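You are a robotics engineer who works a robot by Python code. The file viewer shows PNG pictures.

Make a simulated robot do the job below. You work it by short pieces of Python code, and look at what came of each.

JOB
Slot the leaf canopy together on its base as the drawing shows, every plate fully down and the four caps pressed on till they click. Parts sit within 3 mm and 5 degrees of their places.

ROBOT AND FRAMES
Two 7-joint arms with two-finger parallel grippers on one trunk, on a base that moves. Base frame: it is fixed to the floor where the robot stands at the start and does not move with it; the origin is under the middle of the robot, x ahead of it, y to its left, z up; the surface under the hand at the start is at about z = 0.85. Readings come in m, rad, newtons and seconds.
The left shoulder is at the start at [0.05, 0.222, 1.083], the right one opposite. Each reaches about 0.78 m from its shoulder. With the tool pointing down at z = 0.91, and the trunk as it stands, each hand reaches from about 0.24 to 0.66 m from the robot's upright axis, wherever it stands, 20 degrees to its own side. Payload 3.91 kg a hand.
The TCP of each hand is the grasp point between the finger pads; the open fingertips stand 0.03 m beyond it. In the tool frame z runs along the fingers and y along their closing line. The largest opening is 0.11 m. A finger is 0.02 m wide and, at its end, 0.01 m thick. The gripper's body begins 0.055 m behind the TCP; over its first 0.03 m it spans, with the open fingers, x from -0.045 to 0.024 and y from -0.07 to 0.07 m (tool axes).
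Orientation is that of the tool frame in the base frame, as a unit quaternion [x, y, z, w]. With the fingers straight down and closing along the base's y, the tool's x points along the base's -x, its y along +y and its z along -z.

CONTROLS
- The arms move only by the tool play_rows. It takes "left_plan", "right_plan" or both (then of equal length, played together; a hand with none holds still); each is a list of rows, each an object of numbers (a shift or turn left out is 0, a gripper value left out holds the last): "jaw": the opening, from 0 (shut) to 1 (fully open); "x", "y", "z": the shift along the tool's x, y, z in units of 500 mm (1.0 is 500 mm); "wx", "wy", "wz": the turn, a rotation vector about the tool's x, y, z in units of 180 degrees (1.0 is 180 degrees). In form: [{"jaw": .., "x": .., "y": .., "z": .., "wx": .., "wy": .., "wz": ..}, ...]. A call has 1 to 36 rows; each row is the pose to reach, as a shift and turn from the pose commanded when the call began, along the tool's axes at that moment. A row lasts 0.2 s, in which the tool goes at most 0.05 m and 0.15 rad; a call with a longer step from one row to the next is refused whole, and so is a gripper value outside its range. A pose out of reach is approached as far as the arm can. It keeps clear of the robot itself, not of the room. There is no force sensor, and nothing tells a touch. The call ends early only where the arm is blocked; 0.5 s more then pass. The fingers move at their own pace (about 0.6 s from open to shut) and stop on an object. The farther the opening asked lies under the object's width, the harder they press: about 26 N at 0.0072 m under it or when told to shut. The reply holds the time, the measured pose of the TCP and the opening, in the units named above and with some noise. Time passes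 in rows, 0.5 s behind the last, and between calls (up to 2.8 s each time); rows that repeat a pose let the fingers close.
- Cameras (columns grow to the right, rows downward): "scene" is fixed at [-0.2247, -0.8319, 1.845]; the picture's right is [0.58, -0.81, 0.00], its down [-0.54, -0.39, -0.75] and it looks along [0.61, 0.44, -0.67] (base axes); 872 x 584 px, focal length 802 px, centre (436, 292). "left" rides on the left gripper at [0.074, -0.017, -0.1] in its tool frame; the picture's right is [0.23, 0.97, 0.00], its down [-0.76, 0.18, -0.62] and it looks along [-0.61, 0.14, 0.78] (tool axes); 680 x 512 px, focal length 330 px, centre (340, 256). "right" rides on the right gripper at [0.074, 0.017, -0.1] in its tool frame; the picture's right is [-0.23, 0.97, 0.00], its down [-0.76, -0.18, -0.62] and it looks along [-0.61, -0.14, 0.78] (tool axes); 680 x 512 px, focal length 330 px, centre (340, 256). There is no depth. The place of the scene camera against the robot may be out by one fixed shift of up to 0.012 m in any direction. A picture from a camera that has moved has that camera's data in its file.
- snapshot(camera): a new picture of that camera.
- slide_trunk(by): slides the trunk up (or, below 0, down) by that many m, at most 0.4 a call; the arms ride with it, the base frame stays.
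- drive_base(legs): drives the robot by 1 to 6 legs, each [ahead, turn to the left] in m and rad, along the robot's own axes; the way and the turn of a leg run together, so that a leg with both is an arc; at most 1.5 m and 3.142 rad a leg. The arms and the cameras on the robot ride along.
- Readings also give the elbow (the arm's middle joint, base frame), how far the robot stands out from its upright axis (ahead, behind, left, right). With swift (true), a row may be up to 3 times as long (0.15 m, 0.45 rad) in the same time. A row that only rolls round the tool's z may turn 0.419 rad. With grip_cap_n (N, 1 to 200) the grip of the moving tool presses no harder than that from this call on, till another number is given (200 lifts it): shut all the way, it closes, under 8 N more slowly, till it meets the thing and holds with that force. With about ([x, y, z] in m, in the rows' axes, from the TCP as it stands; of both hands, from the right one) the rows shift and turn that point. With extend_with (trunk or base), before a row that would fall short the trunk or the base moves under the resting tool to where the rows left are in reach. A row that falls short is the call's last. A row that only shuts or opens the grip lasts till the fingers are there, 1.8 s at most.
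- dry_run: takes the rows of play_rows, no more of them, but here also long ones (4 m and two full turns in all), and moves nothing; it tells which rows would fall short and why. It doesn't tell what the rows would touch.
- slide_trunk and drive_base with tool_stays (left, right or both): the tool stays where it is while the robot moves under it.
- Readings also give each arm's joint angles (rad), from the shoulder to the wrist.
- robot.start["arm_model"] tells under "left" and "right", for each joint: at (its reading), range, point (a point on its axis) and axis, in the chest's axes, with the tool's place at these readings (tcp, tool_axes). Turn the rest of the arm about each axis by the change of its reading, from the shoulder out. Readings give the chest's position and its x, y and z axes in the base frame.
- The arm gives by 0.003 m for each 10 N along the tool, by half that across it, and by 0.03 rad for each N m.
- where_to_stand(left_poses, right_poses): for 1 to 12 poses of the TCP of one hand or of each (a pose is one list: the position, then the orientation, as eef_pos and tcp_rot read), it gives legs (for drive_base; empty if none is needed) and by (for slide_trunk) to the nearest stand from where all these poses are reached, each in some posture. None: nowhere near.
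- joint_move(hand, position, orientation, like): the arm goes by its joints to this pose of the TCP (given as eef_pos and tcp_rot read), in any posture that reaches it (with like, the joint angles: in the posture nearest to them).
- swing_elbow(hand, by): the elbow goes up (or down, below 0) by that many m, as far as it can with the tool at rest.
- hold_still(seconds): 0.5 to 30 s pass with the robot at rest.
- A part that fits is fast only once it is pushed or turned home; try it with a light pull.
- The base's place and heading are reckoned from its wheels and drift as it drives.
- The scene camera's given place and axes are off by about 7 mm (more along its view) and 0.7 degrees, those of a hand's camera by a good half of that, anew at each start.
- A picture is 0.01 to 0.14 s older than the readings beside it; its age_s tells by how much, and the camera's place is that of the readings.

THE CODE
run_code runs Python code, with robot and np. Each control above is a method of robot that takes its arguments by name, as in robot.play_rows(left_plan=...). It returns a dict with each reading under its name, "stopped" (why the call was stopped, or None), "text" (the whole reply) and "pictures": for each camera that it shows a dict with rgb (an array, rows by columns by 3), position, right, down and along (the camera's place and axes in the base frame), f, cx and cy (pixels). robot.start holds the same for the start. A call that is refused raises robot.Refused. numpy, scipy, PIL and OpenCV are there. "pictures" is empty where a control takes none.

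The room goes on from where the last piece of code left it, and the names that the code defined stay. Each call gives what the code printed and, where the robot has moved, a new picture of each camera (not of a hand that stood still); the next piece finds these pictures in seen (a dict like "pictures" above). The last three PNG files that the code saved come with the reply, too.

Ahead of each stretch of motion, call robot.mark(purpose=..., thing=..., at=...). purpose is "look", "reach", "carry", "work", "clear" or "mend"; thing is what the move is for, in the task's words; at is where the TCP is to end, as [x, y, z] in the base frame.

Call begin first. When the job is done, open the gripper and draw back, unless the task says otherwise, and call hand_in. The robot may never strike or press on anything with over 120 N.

Request:
begin()

```text
The code runs in /workdir/runs/start0.
clock: 0.0
left_eef_pos: [0.278, -0.0284, 1.2038]
left_tcp_rot: [-0.001, 1.0, 0.0, 0.0]
left_finger_gap: 0.1099
left_joint angles: [2.236, 0.101, -1.225, 1.48, -0.892, 1.958, -1.501]
left_elbow: [0.2806, 0.2343, 1.2731]
right_eef_pos: [0.31, -0.3855, 1.0747]
right_tcp_rot: [-0.001, 1.0, 0.0, 0.0]
right_finger_gap: 0.1103
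right_joint angles: [0.154, 1.955, 0.237, 1.972, 2.086, -1.763, 0.468]
right_elbow: [0.0532, -0.4965, 1.2023]
trunk travel left (down, up): [-0.325, 0.157]
robot x, y, heading: [0.001, 0.0027, -0.001]
stands out: [0.356, 0.293, 0.296, 0.567]
chest position: [0.0005, -0.0001, 1.0832]
chest axes: [[1.0, 0.0, 0.0], [0.0, 1.0, 0.0], [0.0, 0.0, 1.0]]
at 0 s; pictures: scene, right, left
```

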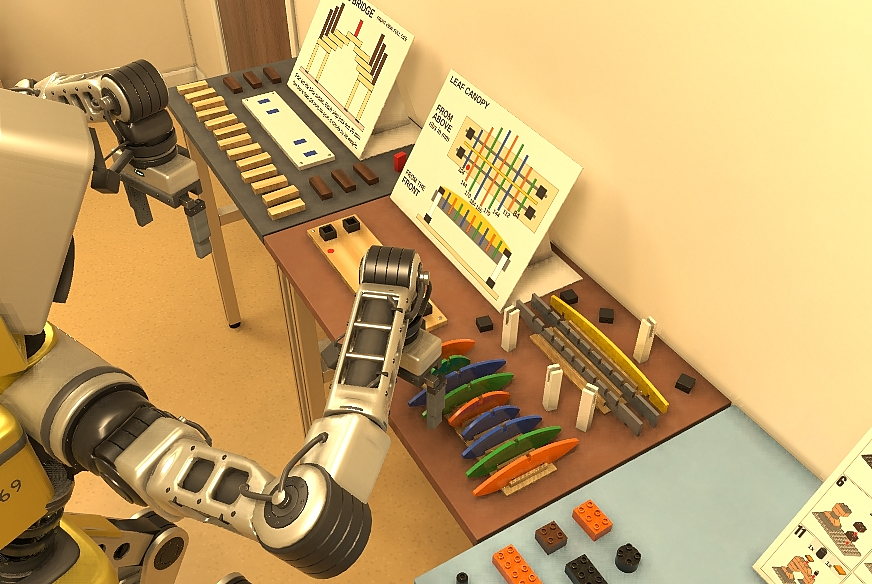

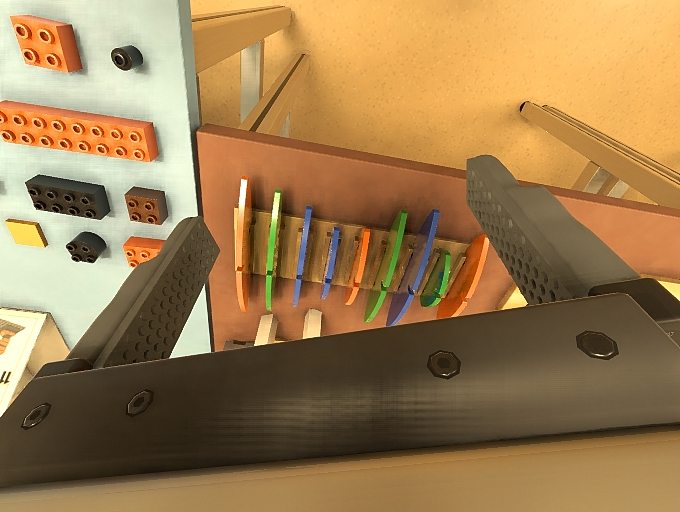

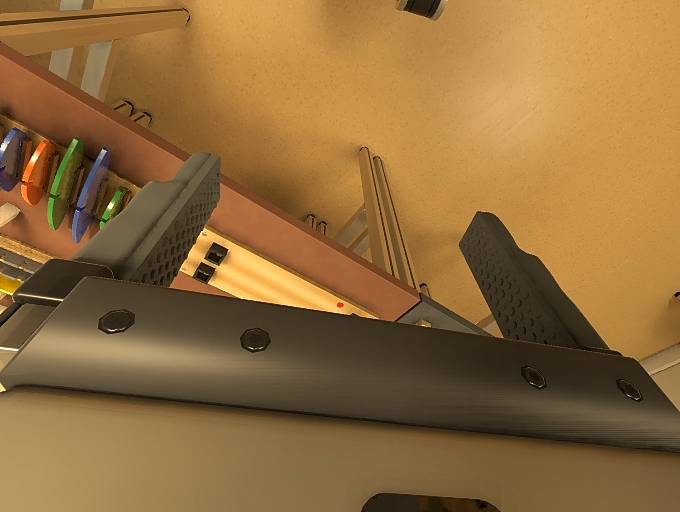

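```python
from PIL import Image
import cv2, json
S=robot.start
print(S.keys())
print(S['text'])
print(json.dumps(S['arm_model'],default=str))
P=S['pictures']
for k in P:
    print(k,{kk:(vv if kk!='rgb' else vv.shape) for kk,vv in P[k].items()})
def crop(p,x0,y0,x1,y1,s,name):
    a=p['rgb'] if isinstance(p,dict) else p
    im=Image.fromarray(np.asarray(a).astype(np.uint8)).crop((x0,y0,x1,y1))
    im=im.resize((int((x1-x0)*s),int((y1-y0)*s)),Image.LANCZOS); im.save(name); return im
crop(P['scene'],385,60,595,320,5,'a.png')
crop(P['scene'],390,270,740,530,4,'b.png')
crop(P['scene'],290,190,480,350,6,'c.png')
```

```text
dict_keys(['stopped', 'text', 'clock', 'left_eef_pos', 'left_tcp_rot', 'left_finger_gap', 'left_joint angles', 'left_elbow', 'right_eef_pos', 'right_tcp_rot', 'right_finger_gap', 'right_joint angles', 'right_elbow', 'trunk travel left (down, up)', 'robot x, y, heading', 'stands out', 'chest position', 'chest axes', 'pictures', 'arm_model'])
clock: 0.0
left_eef_pos: [0.278, -0.0284, 1.2038]
left_tcp_rot: [-0.001, 1.0, 0.0, 0.0]
left_finger_gap: 0.1099
left_joint angles: [2.236, 0.101, -1.225, 1.48, -0.892, 1.958, -1.501]
left_elbow: [0.2806, 0.2343, 1.2731]
right_eef_pos: [0.31, -0.3855, 1.0747]
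right_tcp_rot: [-0.001, 1.0, 0.0, 0.0]
right_finger_gap: 0.1103
right_joint angles: [0.154, 1.955, 0.237, 1.972, 2.086, -1.763, 0.468]
right_elbow: [0.0532, -0.4965, 1.2023]
trunk travel left (down, up): [-0.325, 0.157]
robot x, y, heading: [0.001, 0.0027, -0.001]
stands out: [0.356, 0.293, 0.296, 0.567]
chest position: [0.0005, -0.0001, 1.0832]
chest axes: [[1.0, 0.0, 0.0], [0.0, 1.0, 0.0], [0.0, 0.0, 1.0]]
{"left": {"at": [2.23594, 0.10105, -1.2254, 1.47969, -0.89134, 1.95826, -1.50168], "range": [[-1.15192, 2.96706], [-0.40143, 2.56563], [-2.56563, 2.56563], [0.03491, 2.51327], [-2.86234, 2.86234], [-2.00713, 2.00713], [-3.00197, 3.00197]], "point": [[0.05, 0.1578, 0.0], [0.05, 0.2222, 0.0], [0.1199, 0.2312, 0.0548], [0.2803, 0.2335, 0.1893], [0.2903, 0.1522, 0.2359], [0.2781, -0.0286, 0.3102], [0.2781, -0.0287, 0.2552]], "axis": [[0.0, -1.0, 0.0], [-0.6172, 0.0, 0.7868], [-0.7828, -0.1009, -0.6141], [0.6077, -0.3368, -0.7192], [0.0625, 0.9231, -0.3795], [0.9977, -0.0672, 0.0007], [-0.0006, 0.0019, 1.0]], "slides": [false, false, false, false, false, false, false], "tcp": [0.2782, -0.0289, 0.1202], "tool_axes": [[-1.0, -0.0019, -0.0006], [-0.0019, 1.0, -0.0019], [0.0006, -0.0019, -1.0]]}, "right": {"at": [0.15411, 1.95512, 0.23649, 1.97222, 2.08549, -1.76208, 0.46722], "range": [[-1.15192, 2.96706], [-0.40143, 2.56563], [-2.56563, 2.56563], [0.03491, 2.51327], [-2.86234, 2.86234], [-2.00713, 2.00713], [-3.00197, 3.00197]], "point": [[0.05, -0.1578, 0.0], [0.05, -0.2222, 0.0], [0.0449, -0.305, 0.0331], [0.0514, -0.4964, 0.1175], [0.1384, -0.4719, 0.1447], [0.3099, -0.3852, 0.182], [0.3099, -0.3851, 0.127]], "axis": [[0.0, -1.0, 0.0], [-0.9882, 0.0, -0.1534], [-0.0575, -0.9271, 0.3705], [-0.3699, 0.3645, 0.8546], [0.8761, 0.4431, 0.1902], [0.4513, -0.8924, 0.0], [0.0, 0.0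, -1.0]], "slides": [false, false, false, false, false, false, false], "tcp": [0.3099, -0.3851, -0.008], "tool_axes": [[-1.0, -0.001, 0.0], [-0.001, 1.0, 0.0], [0.0, 0.0, -1.0]]}}
scene {'position': array([-0.2247, -0.8319,  1.845 ]), 'right': array([ 0.5839, -0.8119,  0.    ]), 'down': array([-0.5404, -0.3886, -0.7463]), 'along': array([ 0.6059,  0.4357, -0.6656]), 'f': 802.3, 'cx': 436.0, 'cy': 292.0, 'age_s': 0.031, 'rgb': (584, 872, 3)}
right {'position': array([ 0.2348, -0.3673,  1.175 ]), 'right': array([2.251e-01, 9.744e-01, 2.000e-04]), 'down': array([ 0.7619, -0.1761,  0.6234]), 'along': array([ 0.6074, -0.1401, -0.782 ]), 'f': 329.9, 'cx': 340.0, 'cy': 256.0, 'age_s': 0.036, 'rgb': (512, 680, 3)}
left {'position': array([ 0.2042, -0.047 ,  1.3046]), 'right': array([-0.2302,  0.9731, -0.0036]), 'down': array([0.7611, 0.1824, 0.6225]), 'along': array([ 0.6064,  0.1405, -0.7827]), 'f': 329.9, 'cx': 340.0, 'cy': 256.0, 'age_s': 0.047, 'rgb': (512, 680, 3)}
at 0 s; pictures: a.png, b.png, c.png
```

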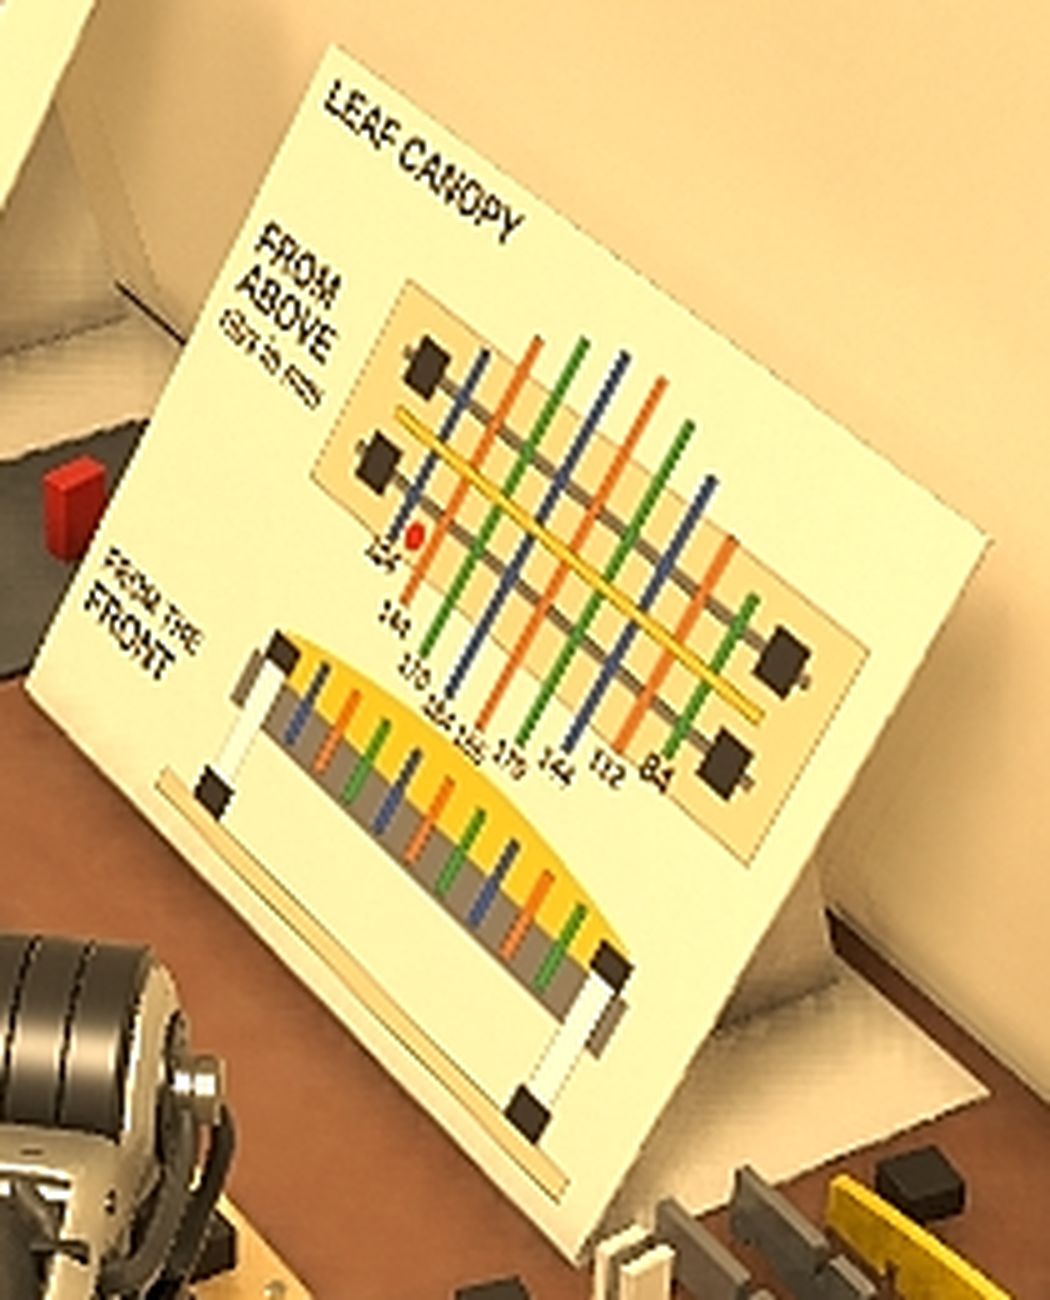

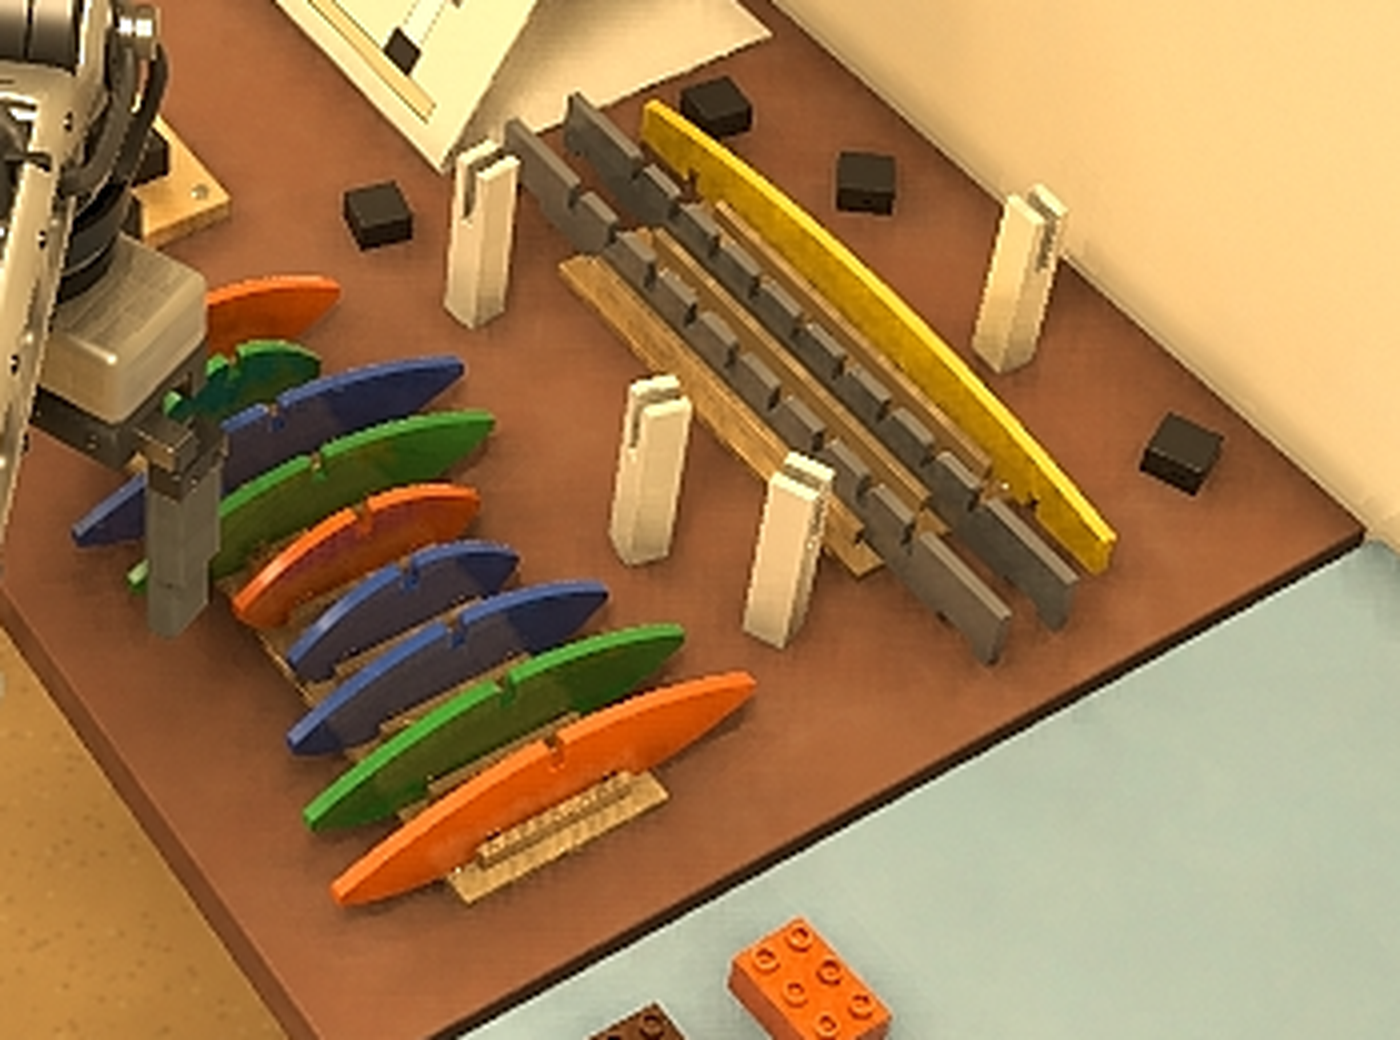

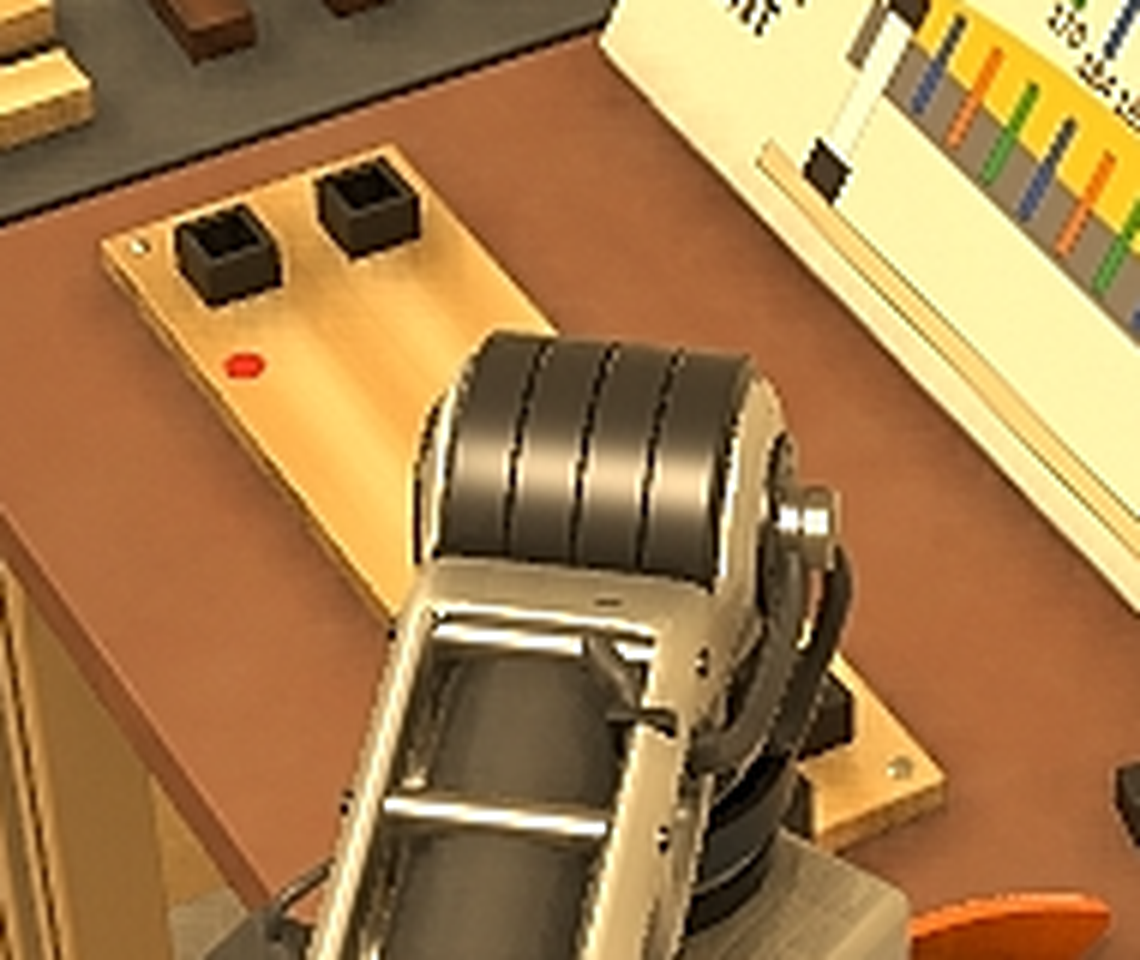

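```python
from scipy.spatial.transform import Rotation as Rot
np.set_printoptions(precision=4,suppress=True,linewidth=160)
def snap(cam,n=1):
    ims=[]
    for i in range(n):
        r=robot.snapshot(camera=cam); p=r['pictures'][cam]; ims.append(p['rgb'].astype(float))
    p=dict(p); p['rgb']=np.mean(ims,0).round().astype(np.uint8); p['reading']={k:v for k,v in r.items() if k not in('pictures','text')}
    return p
def ray(p,u,v):
    d=np.array(p['along'])+np.array(p['right'])*(u-p['cx'])/p['f']+np.array(p['down'])*(v-p['cy'])/p['f']
    return np.array(p['position']),d/np.linalg.norm(d)
def onz(p,u,v,z):
    o,d=ray(p,u,v); return o+d*(z-o[2])/d[2]
def proj(p,X):
    X=np.asarray(X,float)-np.array(p['position'])
    z=X@np.array(p['along'])
    return np.stack([p['cx']+p['f']*(X@np.array(p['right']))/z,p['cy']+p['f']*(X@np.array(p['down']))/z],-1)
def tri(obs):
    A=np.zeros((3,3));b=np.zeros(3)
    for p,u,v in obs:
        o,d=ray(p,u,v);M=np.eye(3)-np.outer(d,d);A+=M;b+=M@o
    X=np.linalg.solve(A,b)
    return X,[proj(p,X)-[u,v] for p,u,v in obs]
import time
t=time.time()
sc0=snap('scene',6); print(time.time()-t, sc0['reading']['clock'])
r0=snap('right',4); l0=snap('left',4)
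print(l0['reading']['clock'])
src=np.float32([[385+333/5,60+45/5],[385+992/5,60+541/5],[385+578/5,60+1265/5],[385+25/5,60+686/5]])-0.5
W,H=1500,1200
M=cv2.getPerspectiveTransform(src,np.float32([[0,0],[W,0],[W,H],[0,H]]))
Image.fromarray(cv2.warpPerspective(sc0['rgb'],M,(W,H),flags=cv2.INTER_CUBIC)).save('a.png')
def ortho(p,z,x0,x1,y0,y1,s,name=None,grid=0.05):
    # top view: up = +x, left = +y
    xs=np.arange(x1,x0,-1/s); ys=np.arange(y1,y0,-1/s)
    X,Y=np.meshgrid(xs,ys,indexing='ij')
    uv=proj(p,np.stack([X,Y,np.full_like(X,z)],-1))-0.5
    im=cv2.remap(p['rgb'],uv[...,0].astype(np.float32),uv[...,1].astype(np.float32),cv2.INTER_CUBIC)
    if grid:
        for x in np.arange(np.ceil(x0/grid)*grid,x1,grid):
            r=int(round((x1-x)*s)); cv2.line(im,(0,r),(12,r),(0,255,255),1); cv2.putText(im,'%.2f'%x,(14,r+4),0,0.45,(0,255,255),1)
        for y in np.arange(np.ceil(y0/grid)*grid,y1,grid):
            c=int(round((y1-y)*s)); cv2.line(im,(c,0),(c,12),(0,255,255),1); cv2.putText(im,'%.2f'%y,(c-18,26),0,0.45,(0,255,255),1)
        for x in np.arange(np.ceil(x0/grid)*grid,x1,grid):
            for y in np.arange(np.ceil(y0/grid)*grid,y1,grid):
                cv2.circle(im,(int(round((y1-y)*s)),int(round((x1-x)*s))),1,(0,255,255),-1)
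    if name: Image.fromarray(im).save(name)
    return im
ortho(sc0,0.85,0.25,0.9,-0.6,0.35,1500,'b.png')
crop(r0,200,150,520,360,4,'c.png')
```

```text
Traceback (most recent call last):
  File "code2", line 27, in <module>
    sc0=snap('scene',6); print(time.time()-t, sc0['reading']['clock'])
                                              ~~~~~~~~~~~~~~^^^^^^^^^
KeyError: 'clock'
at 0 s; pictures: none, as the robot has not moved
```

```python
print(sc0['reading'])
r0=snap('right',4); l0=snap('left',4)
src=np.float32([[385+333/5,60+45/5],[385+992/5,60+541/5],[385+578/5,60+1265/5],[385+25/5,60+686/5]])-0.5
W,H=1500,1200
M=cv2.getPerspectiveTransform(src,np.float32([[0,0],[W,0],[W,H],[0,H]]))
Image.fromarray(cv2.warpPerspective(sc0['rgb'],M,(W,H),flags=cv2.INTER_CUBIC)).save('a.png')
def ortho(p,z,x0,x1,y0,y1,s,name=None,grid=0.05):
    # top view: up = +x, left = +y
    xs=np.arange(x1,x0,-1/s); ys=np.arange(y1,y0,-1/s)
    X,Y=np.meshgrid(xs,ys,indexing='ij')
    uv=proj(p,np.stack([X,Y,np.full_like(X,z)],-1))-0.5
    im=cv2.remap(p['rgb'],uv[...,0].astype(np.float32),uv[...,1].astype(np.float32),cv2.INTER_CUBIC)
    if grid:
        for x in np.arange(np.ceil(x0/grid)*grid,x1,grid):
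            r=int(round((x1-x)*s)); cv2.line(im,(0,r),(12,r),(0,255,255),1); cv2.putText(im,'%.2f'%x,(14,r+4),0,0.45,(0,255,255),1)
        for y in np.arange(np.ceil(y0/grid)*grid,y1,grid):
            c=int(round((y1-y)*s)); cv2.line(im,(c,0),(c,12),(0,255,255),1); cv2.putText(im,'%.2f'%y,(c-18,26),0,0.45,(0,255,255),1)
        for x in np.arange(np.ceil(x0/grid)*grid,x1,grid):
            for y in np.arange(np.ceil(y0/grid)*grid,y1,grid):
                cv2.circle(im,(int(round((y1-y)*s)),int(round((x1-x)*s))),1,(0,255,255),-1)
    if name: Image.fromarray(im).save(name)
    return im
ortho(sc0,0.85,0.25,0.9,-0.6,0.35,1500,'b.png')
crop(r0,200,150,520,360,4,'c.png')
```

```text
{'stopped': None, 'taken': ''}
at 0 s; pictures: a.png, b.png, c.png
```

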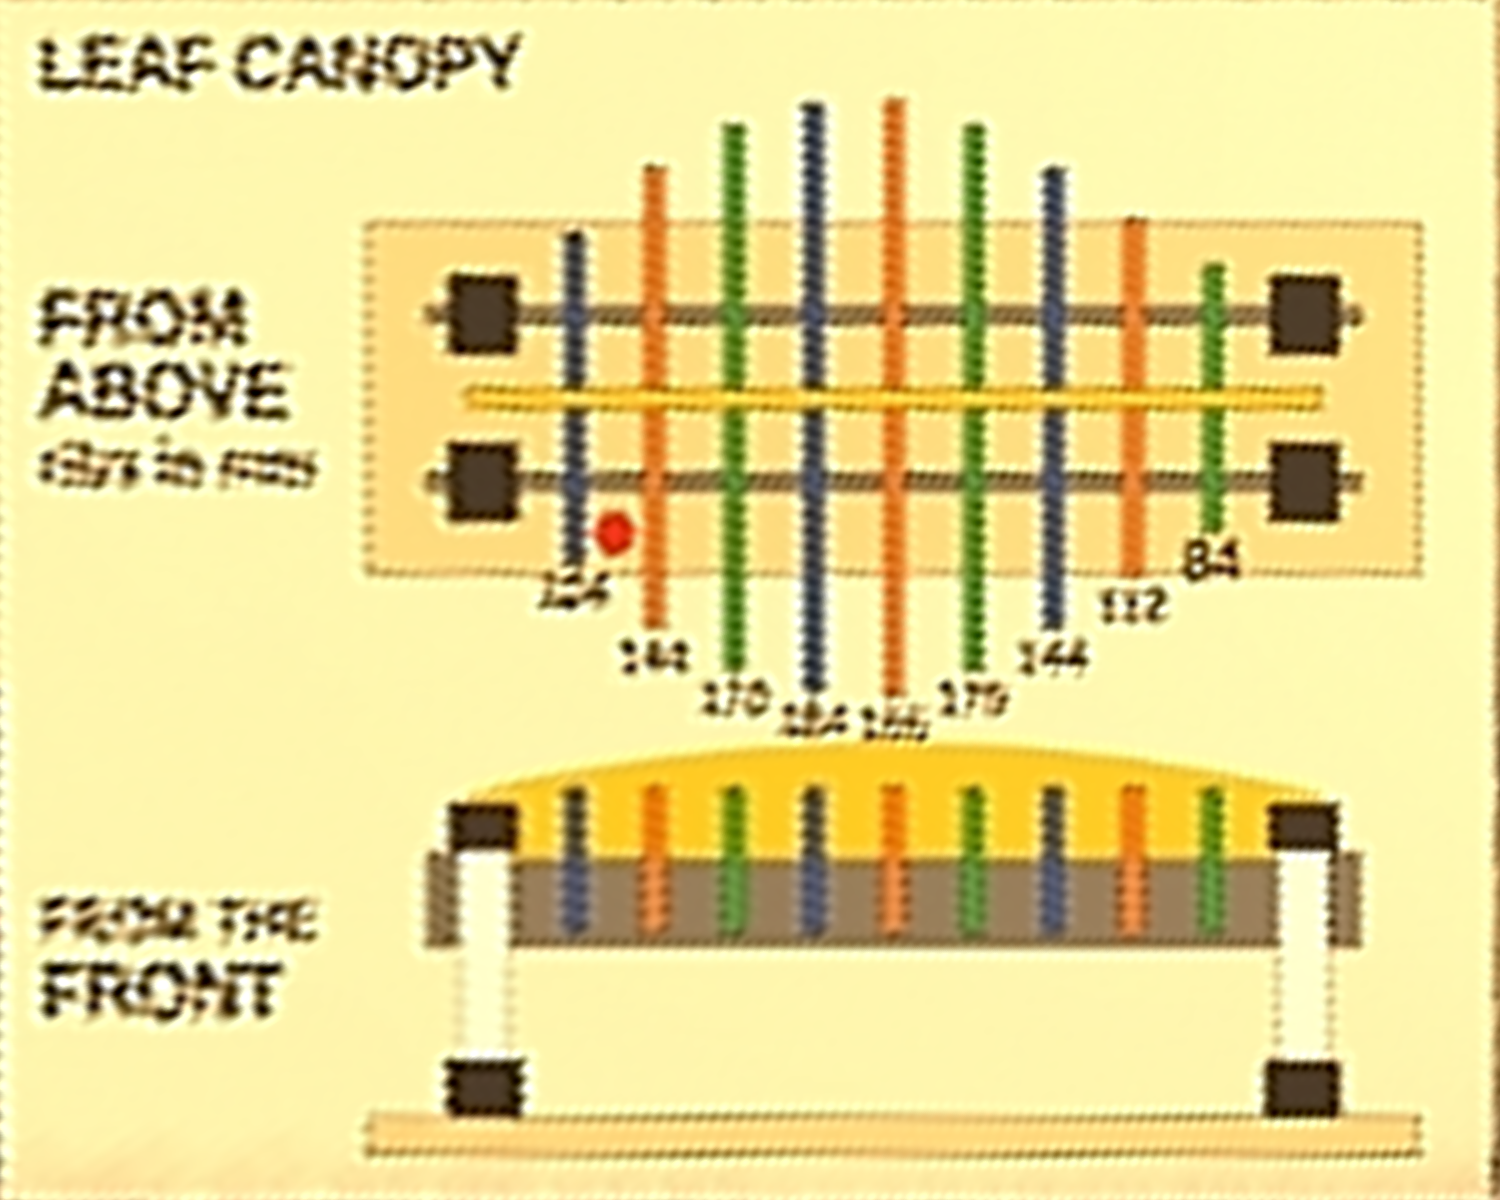

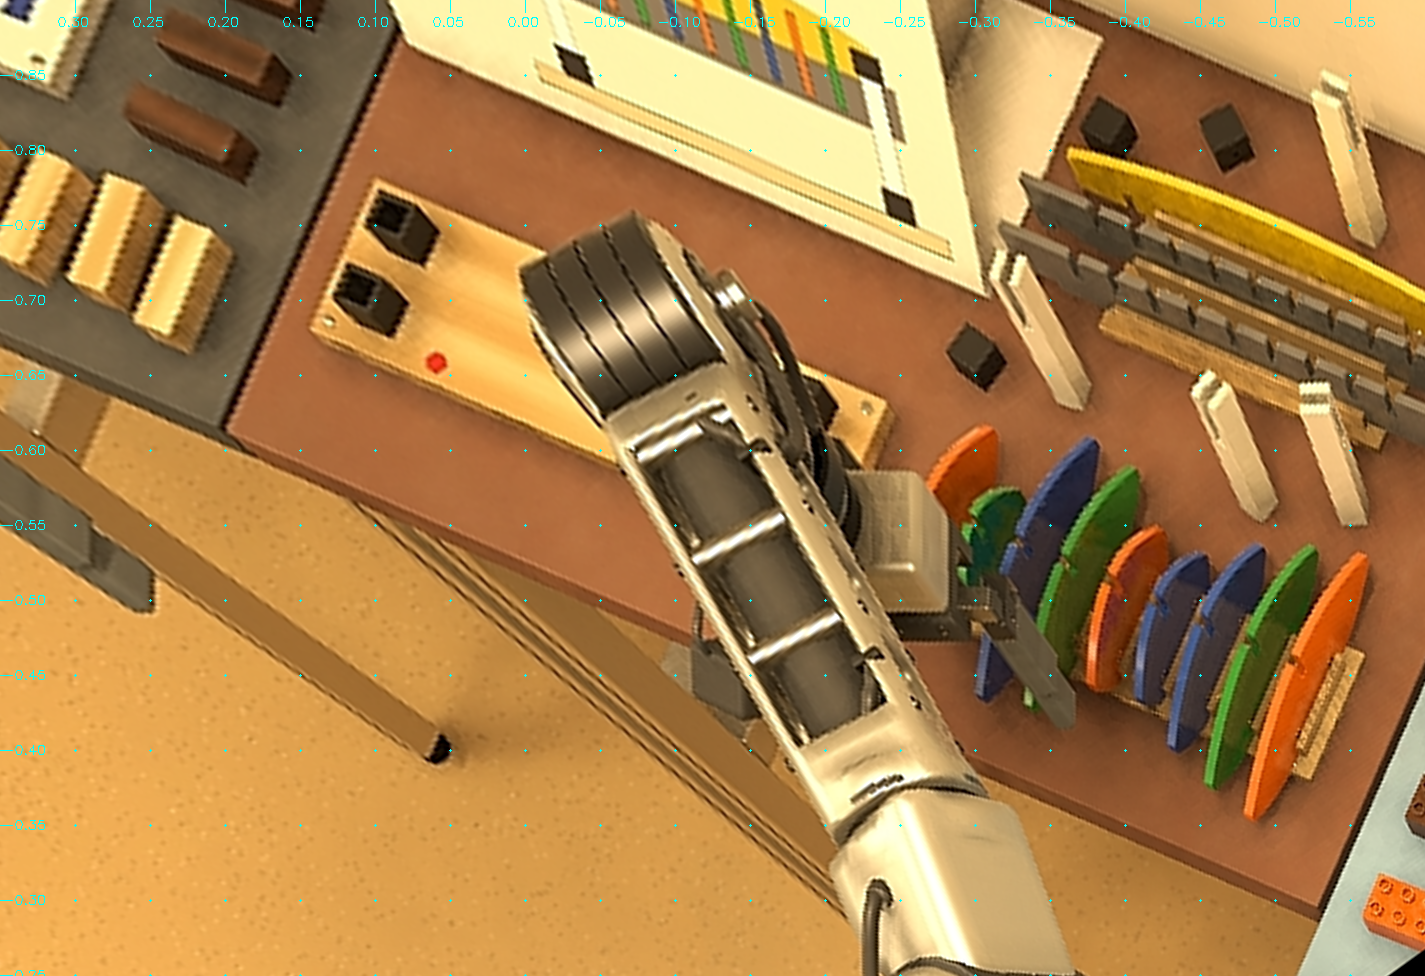

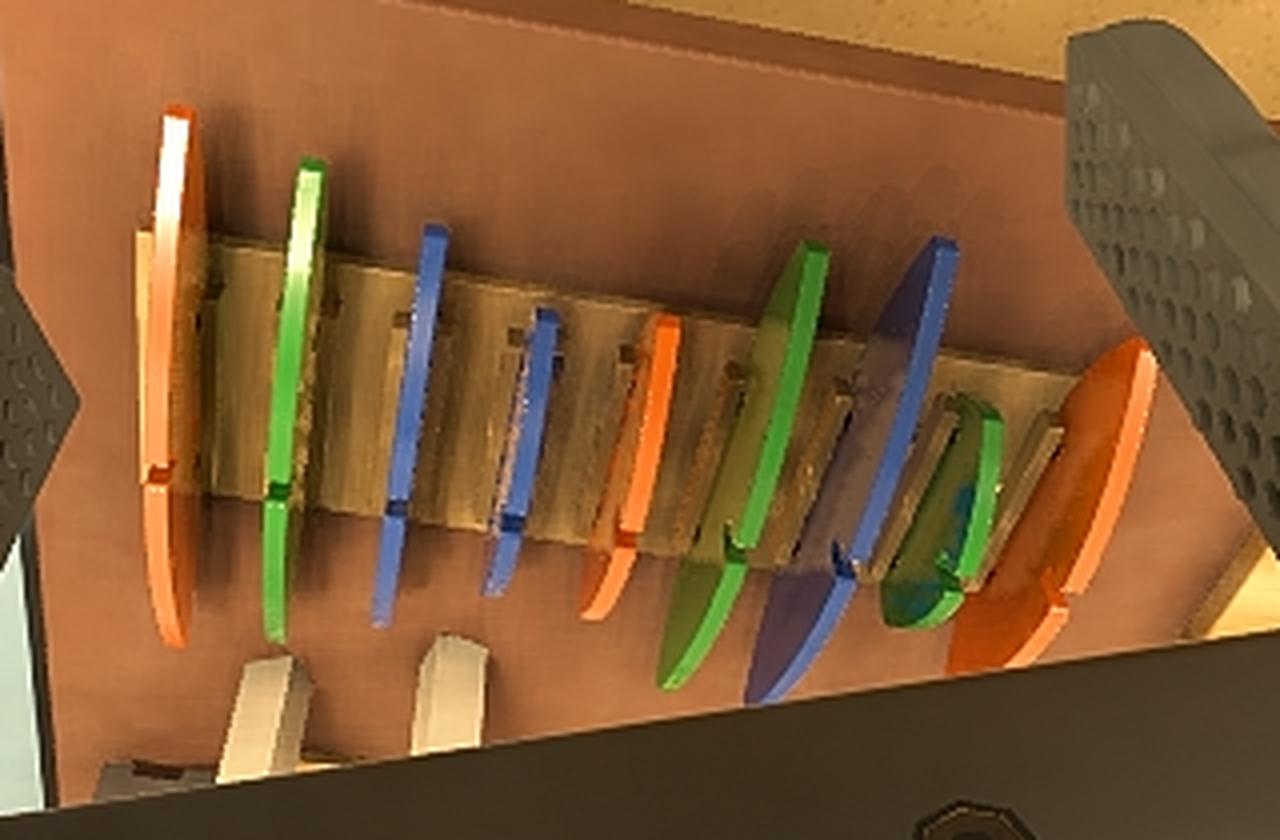

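```python
X,e=tri([(sc0,472.5,545),(r0,199,131)]);print('corner',X,e)
X,e=tri([(sc0,262,237),(l0,421,299)]);print('cornerL',X,e)
X,e=tri([(sc0,331,251),(l0,340.5,305)]);print('reddot',X,e)
print('wheel',onz(l0,420,10,0.08),onz(l0,420,18,0.0))
print('legL',onz(l0,365,148,0),'legR',onz(l0,188,15,0),onz(r0,522,106,0),onz(r0,305,55,0))
for n,uv in dict(FR=(472.5,545),FL=(262,237),BR=(731,403)).items(): print(n,onz(sc0,*uv,0.85))
crop(sc0,0,80,330,584,2.5,'a.png')
crop(l0,0,0,680,340,2,'b.png')
crop(sc0,460,280,720,450,6,'c.png')
```

```text
corner [ 0.3004 -0.5251  0.8383] [array([ 4.636 , -3.9188]), array([-0.0658, -9.0062])]
cornerL [0.6267 0.217  0.8398] [array([ 0.7769, -2.4213]), array([ 0.003 , -2.6514])]
reddot [0.6643 0.0612 0.8537] [array([ 0.8997, -3.3013]), array([-0.0078, -3.5083])]
wheel [0.1876 0.189  0.08  ] [0.2058 0.2122 0.    ]
legL [0.6534 0.1573 0.    ] legR [ 0.3694 -0.5127  0.    ] [0.6596 0.1594 0.    ] [ 0.3555 -0.505   0.    ]
FR [ 0.2856 -0.5268  0.85  ]
FL [0.6114 0.2019 0.85  ]
BR [ 0.7405 -0.724   0.85  ]
at 0 s; pictures: a.png, b.png, c.png
```

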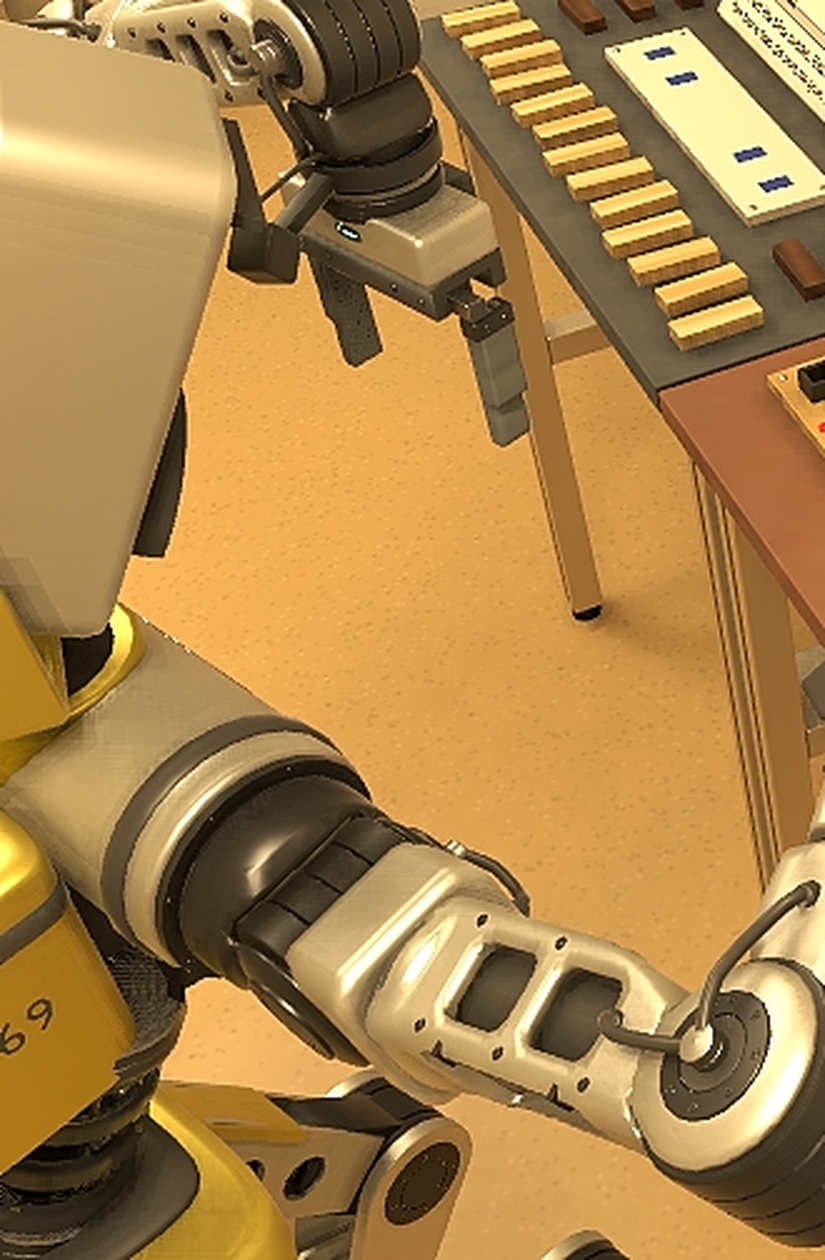

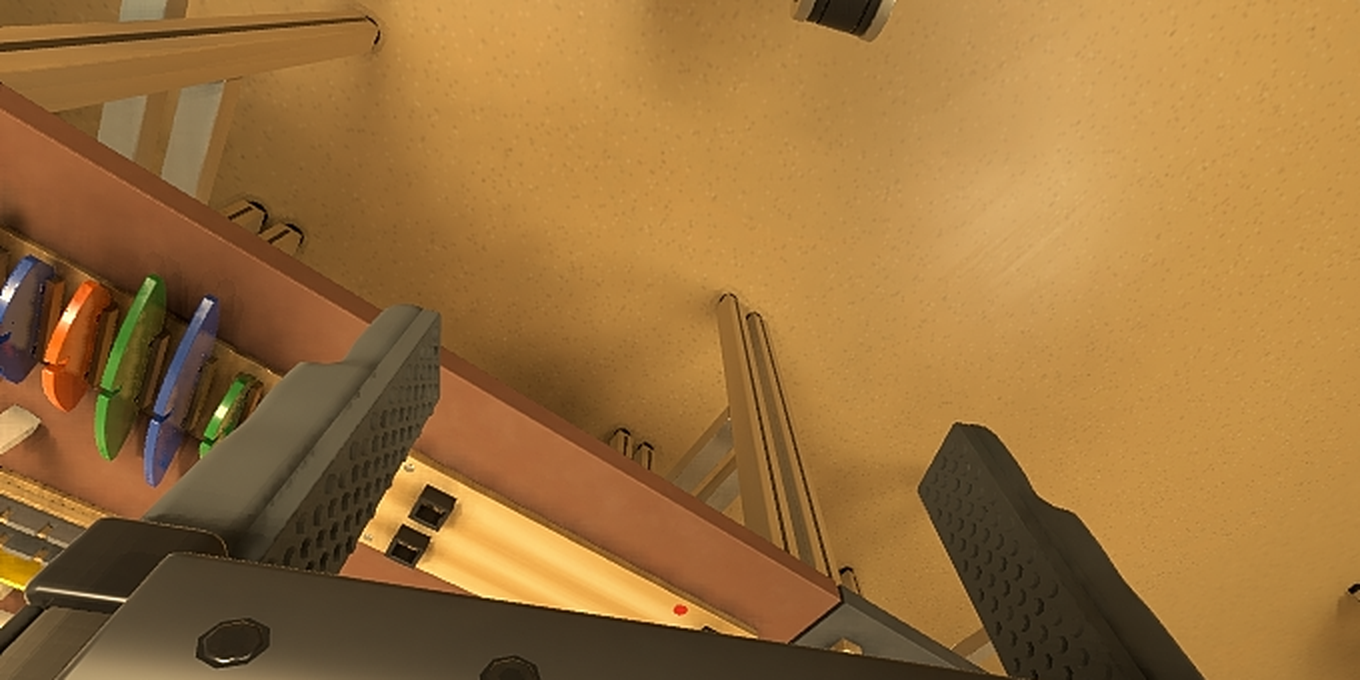

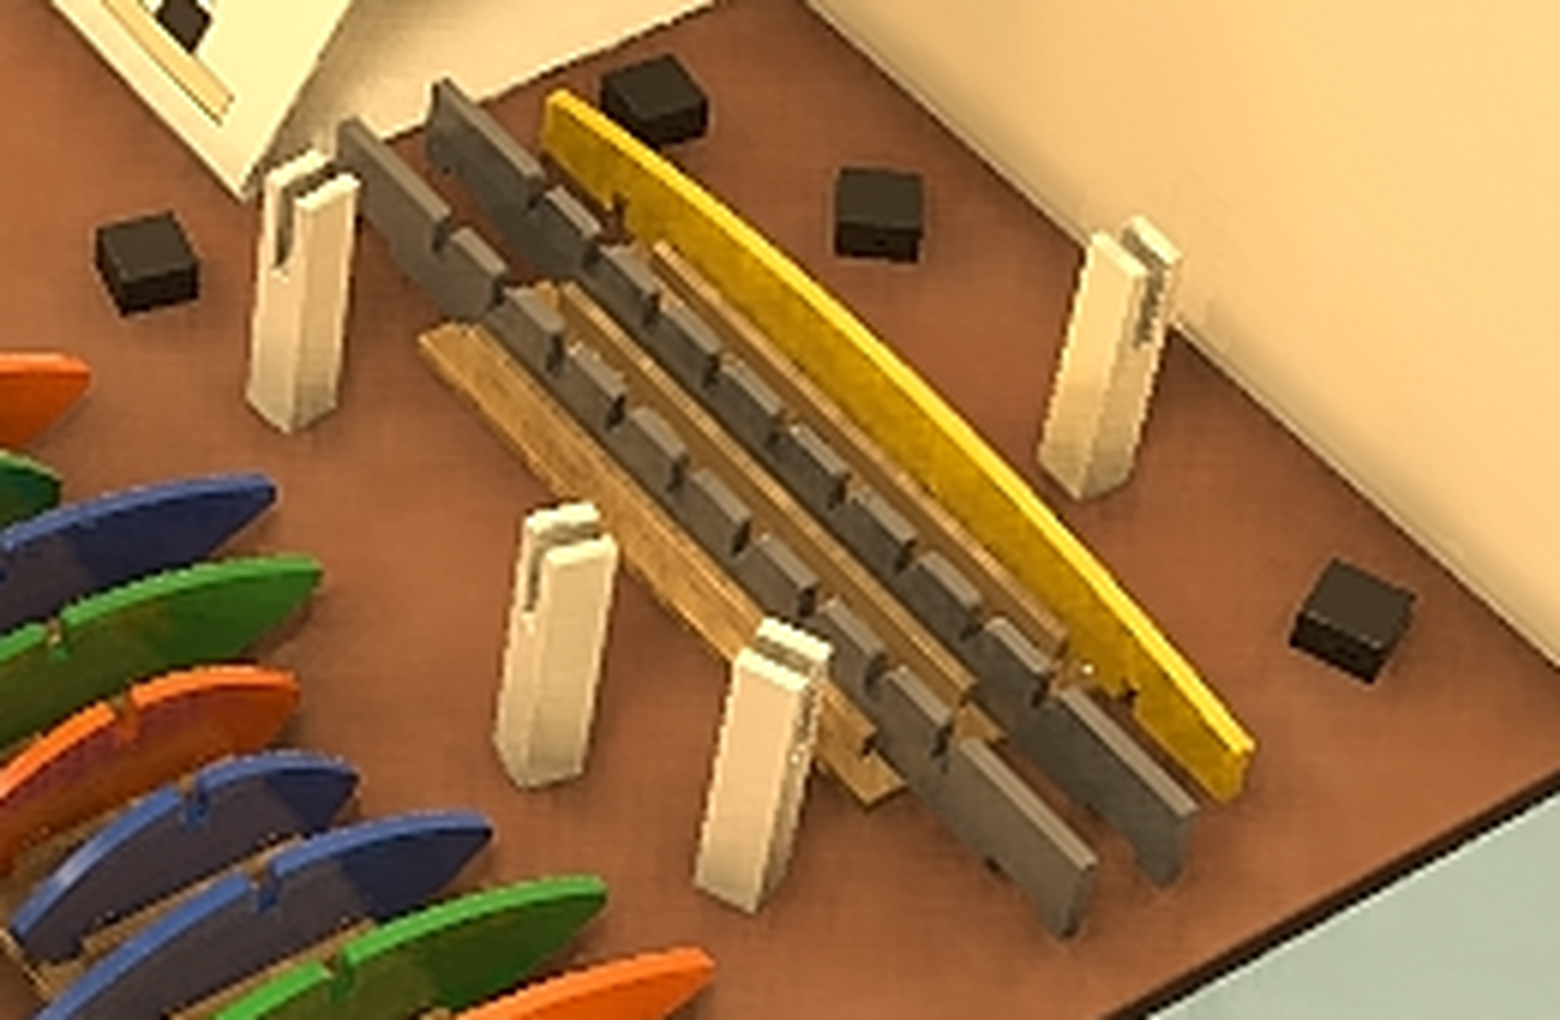

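```python
from scipy.optimize import least_squares
TH=np.radians(-24.0)
def toT(X,th=None):
    th=TH if th is None else th
    X=np.asarray(X,float);c,s=np.cos(th),np.sin(th)
    return np.stack([c*X[...,0]+s*X[...,1],-s*X[...,0]+c*X[...,1],X[...,2]],-1)
def toW(X,th=None):
    return toT(X,-(TH if th is None else th))
pts=dict(FR=(472.5,545,0.85),FL=(262,237,0.85),BR=(731,403,0.85),back=(594,280,0.85),
 P1=(460+293/6,280+403/6,.85),P2=(460+541/6,280+757/6,.85),P3=(460+740/6,280+882/6,.85),P4=(460+1086/6,280+470/6,.85),
 C1=(460+143/6,280+246/6,.865),C2=(460+652/6,280+85/6,.865),C3=(460+879/6,280+197/6,.865),C4=(460+1354/6,280+602/6,.865),
 B1a=(460+348/6,280+122/6,.884),B1b=(460+1090/6,280+863/6,.884),B2a=(460+442/6,280+82/6,.884),B2b=(460+1192/6,280+808/6,.884),
 Sa=(460+557/6,280+95/6,.878),Sb=(460+1247/6,280+747/6,.878),
 s1=(290+223/6,190+230/6,.88),s2=(290+365/6,190+184/6,.88),bFL=(290+103/6,190+243/6,.862),bBL=(290+393/6,190+146/6,.862),bBR=(290+943/6,190+778/6,.862),
 easR=(385+578/5,60+1265/5,.85),easL=(385+25/5,60+686/5,.85),easBack=(385+990/5,60+1092/5,.85),
 rib1=(390+555/4,270+742/4,.90),rib9=(390+232/4,270+358/4,.90))
for n,(u,v,z) in pts.items(): print(n,toT(onz(sc0,u,v,z)),onz(sc0,u,v,z))
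o,d=ray(sc0,167,548); print('knee',o+d*(-0.07-o[1])/d[1])
o,d=ray(sc0,188,545); print('knee front',o+d*(-0.05-o[1])/d[1])
o,d=ray(sc0,118,580); print('hip front',o+d*(-0.03-o[1])/d[1])
o,d=ray(sc0,72,478); print('chest front',o+d*(-0.05-o[1])/d[1])
o,d=ray(sc0,583,168); 
# easel top right corner: same v as easR
oT,dT=toT(o),toT(d); vv=toT(onz(sc0,*pts['easR']))[1]; print('easel top',oT+dT*(vv-oT[1])/dT[1])
AM=S['arm_model']
def fk(hand,q,full=False):
    m=AM[hand]; R=np.eye(3); t=np.zeros(3); js=[]
    for i in range(7):
        a=np.array(m['axis'][i]);a=a/np.linalg.norm(a);p=np.array(m['point'][i])
        js.append(R@p+t)
        Ri=Rot.from_rotvec(a*(q[i]-m['at'][i])).as_matrix()
        t=R@(p-Ri@p)+t; R=R@Ri
    T=R@np.array(m['tcp'])+t; A=R@np.array(m['tool_axes']).T
    return (T,A,js) if full else (T,A)
for h in ('left','right'):
    T,A,js=fk(h,AM[h]['at'],True); print(h,np.linalg.norm(js[3]-js[1]),np.linalg.norm(js[5]-js[3]),np.linalg.norm(T-js[5]))
    q=list(AM[h]['at']);q[3]=0.035;T,A,js=fk(h,q,True);print(np.linalg.norm(js[5]-js[1]))
```

```text
FR [ 0.4752 -0.3651  0.85  ] [ 0.2856 -0.5268  0.85  ]
FL [0.4764 0.4332 0.85  ] [0.6114 0.2019 0.85  ]
BR [ 0.9709 -0.3602  0.85  ] [ 0.7405 -0.724   0.85  ]
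back [ 0.9714 -0.0094  0.85  ] [ 0.8836 -0.4037  0.85  ]
P1 [ 0.7321 -0.0753  0.85  ] [ 0.6382 -0.3666  0.85  ]
P2 [ 0.7151 -0.2185  0.85  ] [ 0.5644 -0.4904  0.85  ]
P3 [ 0.7348 -0.279   0.85  ] [ 0.5578 -0.5537  0.85  ]
P4 [ 0.9118 -0.211   0.85  ] [ 0.7472 -0.5636  0.85  ]
C1 [ 0.7213 -0.0114  0.865 ] [ 0.6543 -0.3038  0.865 ]
C2 [ 0.8938 -0.03    0.865 ] [ 0.8043 -0.3909  0.865 ]
C3 [ 0.9216 -0.104   0.865 ] [ 0.7996 -0.4698  0.865 ]
C4 [ 0.9301 -0.2953  0.865 ] [ 0.7295 -0.6481  0.865 ]
B1a [ 0.7911 -0.0137  0.884 ] [ 0.7172 -0.3343  0.884 ]
B1b [ 0.7946 -0.3384  0.884 ] [ 0.5882 -0.6323  0.884 ]
B2a [ 0.8256 -0.0132  0.884 ] [ 0.7488 -0.3478  0.884 ]
B2b [ 0.8291 -0.3378  0.884 ] [ 0.62   -0.6458  0.884 ]
Sa [ 0.8563 -0.0301  0.878 ] [ 0.77   -0.3758  0.878 ]
Sb [ 0.8597 -0.3264  0.878 ] [ 0.6527 -0.6478  0.878 ]
s1 [0.5879 0.3557 0.88  ] [0.6817 0.0858 0.88  ]
s2 [0.6395 0.355  0.88  ] [0.7286 0.0642 0.88  ]
bFL [0.5586 0.3919 0.862 ] [0.6697 0.1309 0.862 ]
bBL [0.6668 0.3923 0.862 ] [0.7687 0.0872 0.862 ]
bBR [0.6688 0.0268 0.862 ] [ 0.6219 -0.2475  0.862 ]
easR [0.7678 0.0038 0.85  ] [ 0.703  -0.3089  0.85  ]
easL [0.7645 0.426  0.85  ] [0.8717 0.0782 0.85  ]
easBack [0.9563 0.0048 0.85  ] [ 0.8756 -0.3846  0.85  ]
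rib1 [ 0.6043 -0.3093  0.9   ] [ 0.4263 -0.5284  0.9   ]
rib9 [ 0.6014 -0.0878  0.9   ] [ 0.5137 -0.3248  0.9   ]
knee [ 0.0854 -0.07    0.6658]
knee front [ 0.1287 -0.05    0.5963]
hip front [ 0.0095 -0.03    0.6337]
chest front [ 0.0115 -0.05    0.9266]
easel top [0.9155 0.0038 1.1108]
left 0.2983291303242109 0.28864867919323656 0.19000026315771246
0.5862245719212087
right 0.29831837020203766 0.28870043297508236 0.19000002631578766
0.5862631912215995
at 0 s; pictures: none, as the robot has not moved
```

```python
def orthoT(p,z,u0,u1,v0,v1,s,name=None,grid=0.01,lab=0.02,tw=None):
    tw=tw or toW
    us=u1-(np.arange(int((u1-u0)*s))+0.5)/s; vs=v1-(np.arange(int((v1-v0)*s))+0.5)/s
    U,V=np.meshgrid(us,vs,indexing='ij')
    uv=proj(p,tw(np.stack([U,V,np.full_like(U,z)],-1)))-0.5
    im=cv2.remap(p['rgb'],uv[...,0].astype(np.float32),uv[...,1].astype(np.float32),cv2.INTER_CUBIC)
    if grid:
        for x in np.arange(np.ceil(u0/lab)*lab,u1,lab):
            r=int(round((u1-x)*s)); cv2.line(im,(0,r),(8,r),(0,255,255),1); cv2.putText(im,'%.0f'%(x*1000),(10,r+4),0,0.4,(0,255,255),1)
        for y in np.arange(np.ceil(v0/lab)*lab,v1,lab):
            c=int(round((v1-y)*s)); cv2.line(im,(c,0),(c,8),(0,255,255),1); cv2.putText(im,'%.0f'%(y*1000),(c-14,22),0,0.4,(0,255,255),1)
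        for x in np.arange(np.ceil(u0/grid)*grid,u1,grid):
            for y in np.arange(np.ceil(v0/grid)*grid,v1,grid):
                cv2.circle(im,(int(round((v1-y)*s)),int(round((u1-x)*s))),1,(0,255,255),-1)
    if name: Image.fromarray(im).save(name)
    return im
def gam(im,g=0.55): return (255*(im/255.)**g).astype(np.uint8)
ims=[]
for n in ['C1','C2','C3','C4']:
    c=toT(onz(sc0,*pts[n])); ims.append(gam(orthoT(sc0,0.865,c[0]-.035,c[0]+.035,c[1]-.035,c[1]+.035,5500)[:380,:380]))
row1=np.hstack(ims); ims=[]
tops=dict(P1=(460+313/6,280+180/6),P2=(460+570/6,280+538/6),P3=(460+782/6,280+655/6),P4=(460+1135/6,280+250/6))
for n in tops:
    b=onz(sc0,*pts[n]); o,d=ray(sc0,*tops[n]); t=((b-o)[:2]@d[:2])/(d[:2]@d[:2]); X=o+t*d; print(n,toT(X))
    c=toT(onz(sc0,*tops[n],0.937)); ims.append(orthoT(sc0,0.937,c[0]-.035,c[0]+.035,c[1]-.035,c[1]+.035,5500)[:380,:380])
Image.fromarray(np.vstack([row1,np.hstack(ims)])).save('a.png')
orthoT(sc0,0.85,0.45,1.0,-0.4,0.05,2400,'b.png',grid=0.05,lab=0.05)
```

```text
P1 [ 0.7323 -0.0754  0.9379]
P2 [ 0.7146 -0.218   0.9359]
P3 [ 0.7345 -0.2787  0.939 ]
P4 [ 0.911  -0.2099  0.9362]
at 0 s; pictures: a.png, b.png
```

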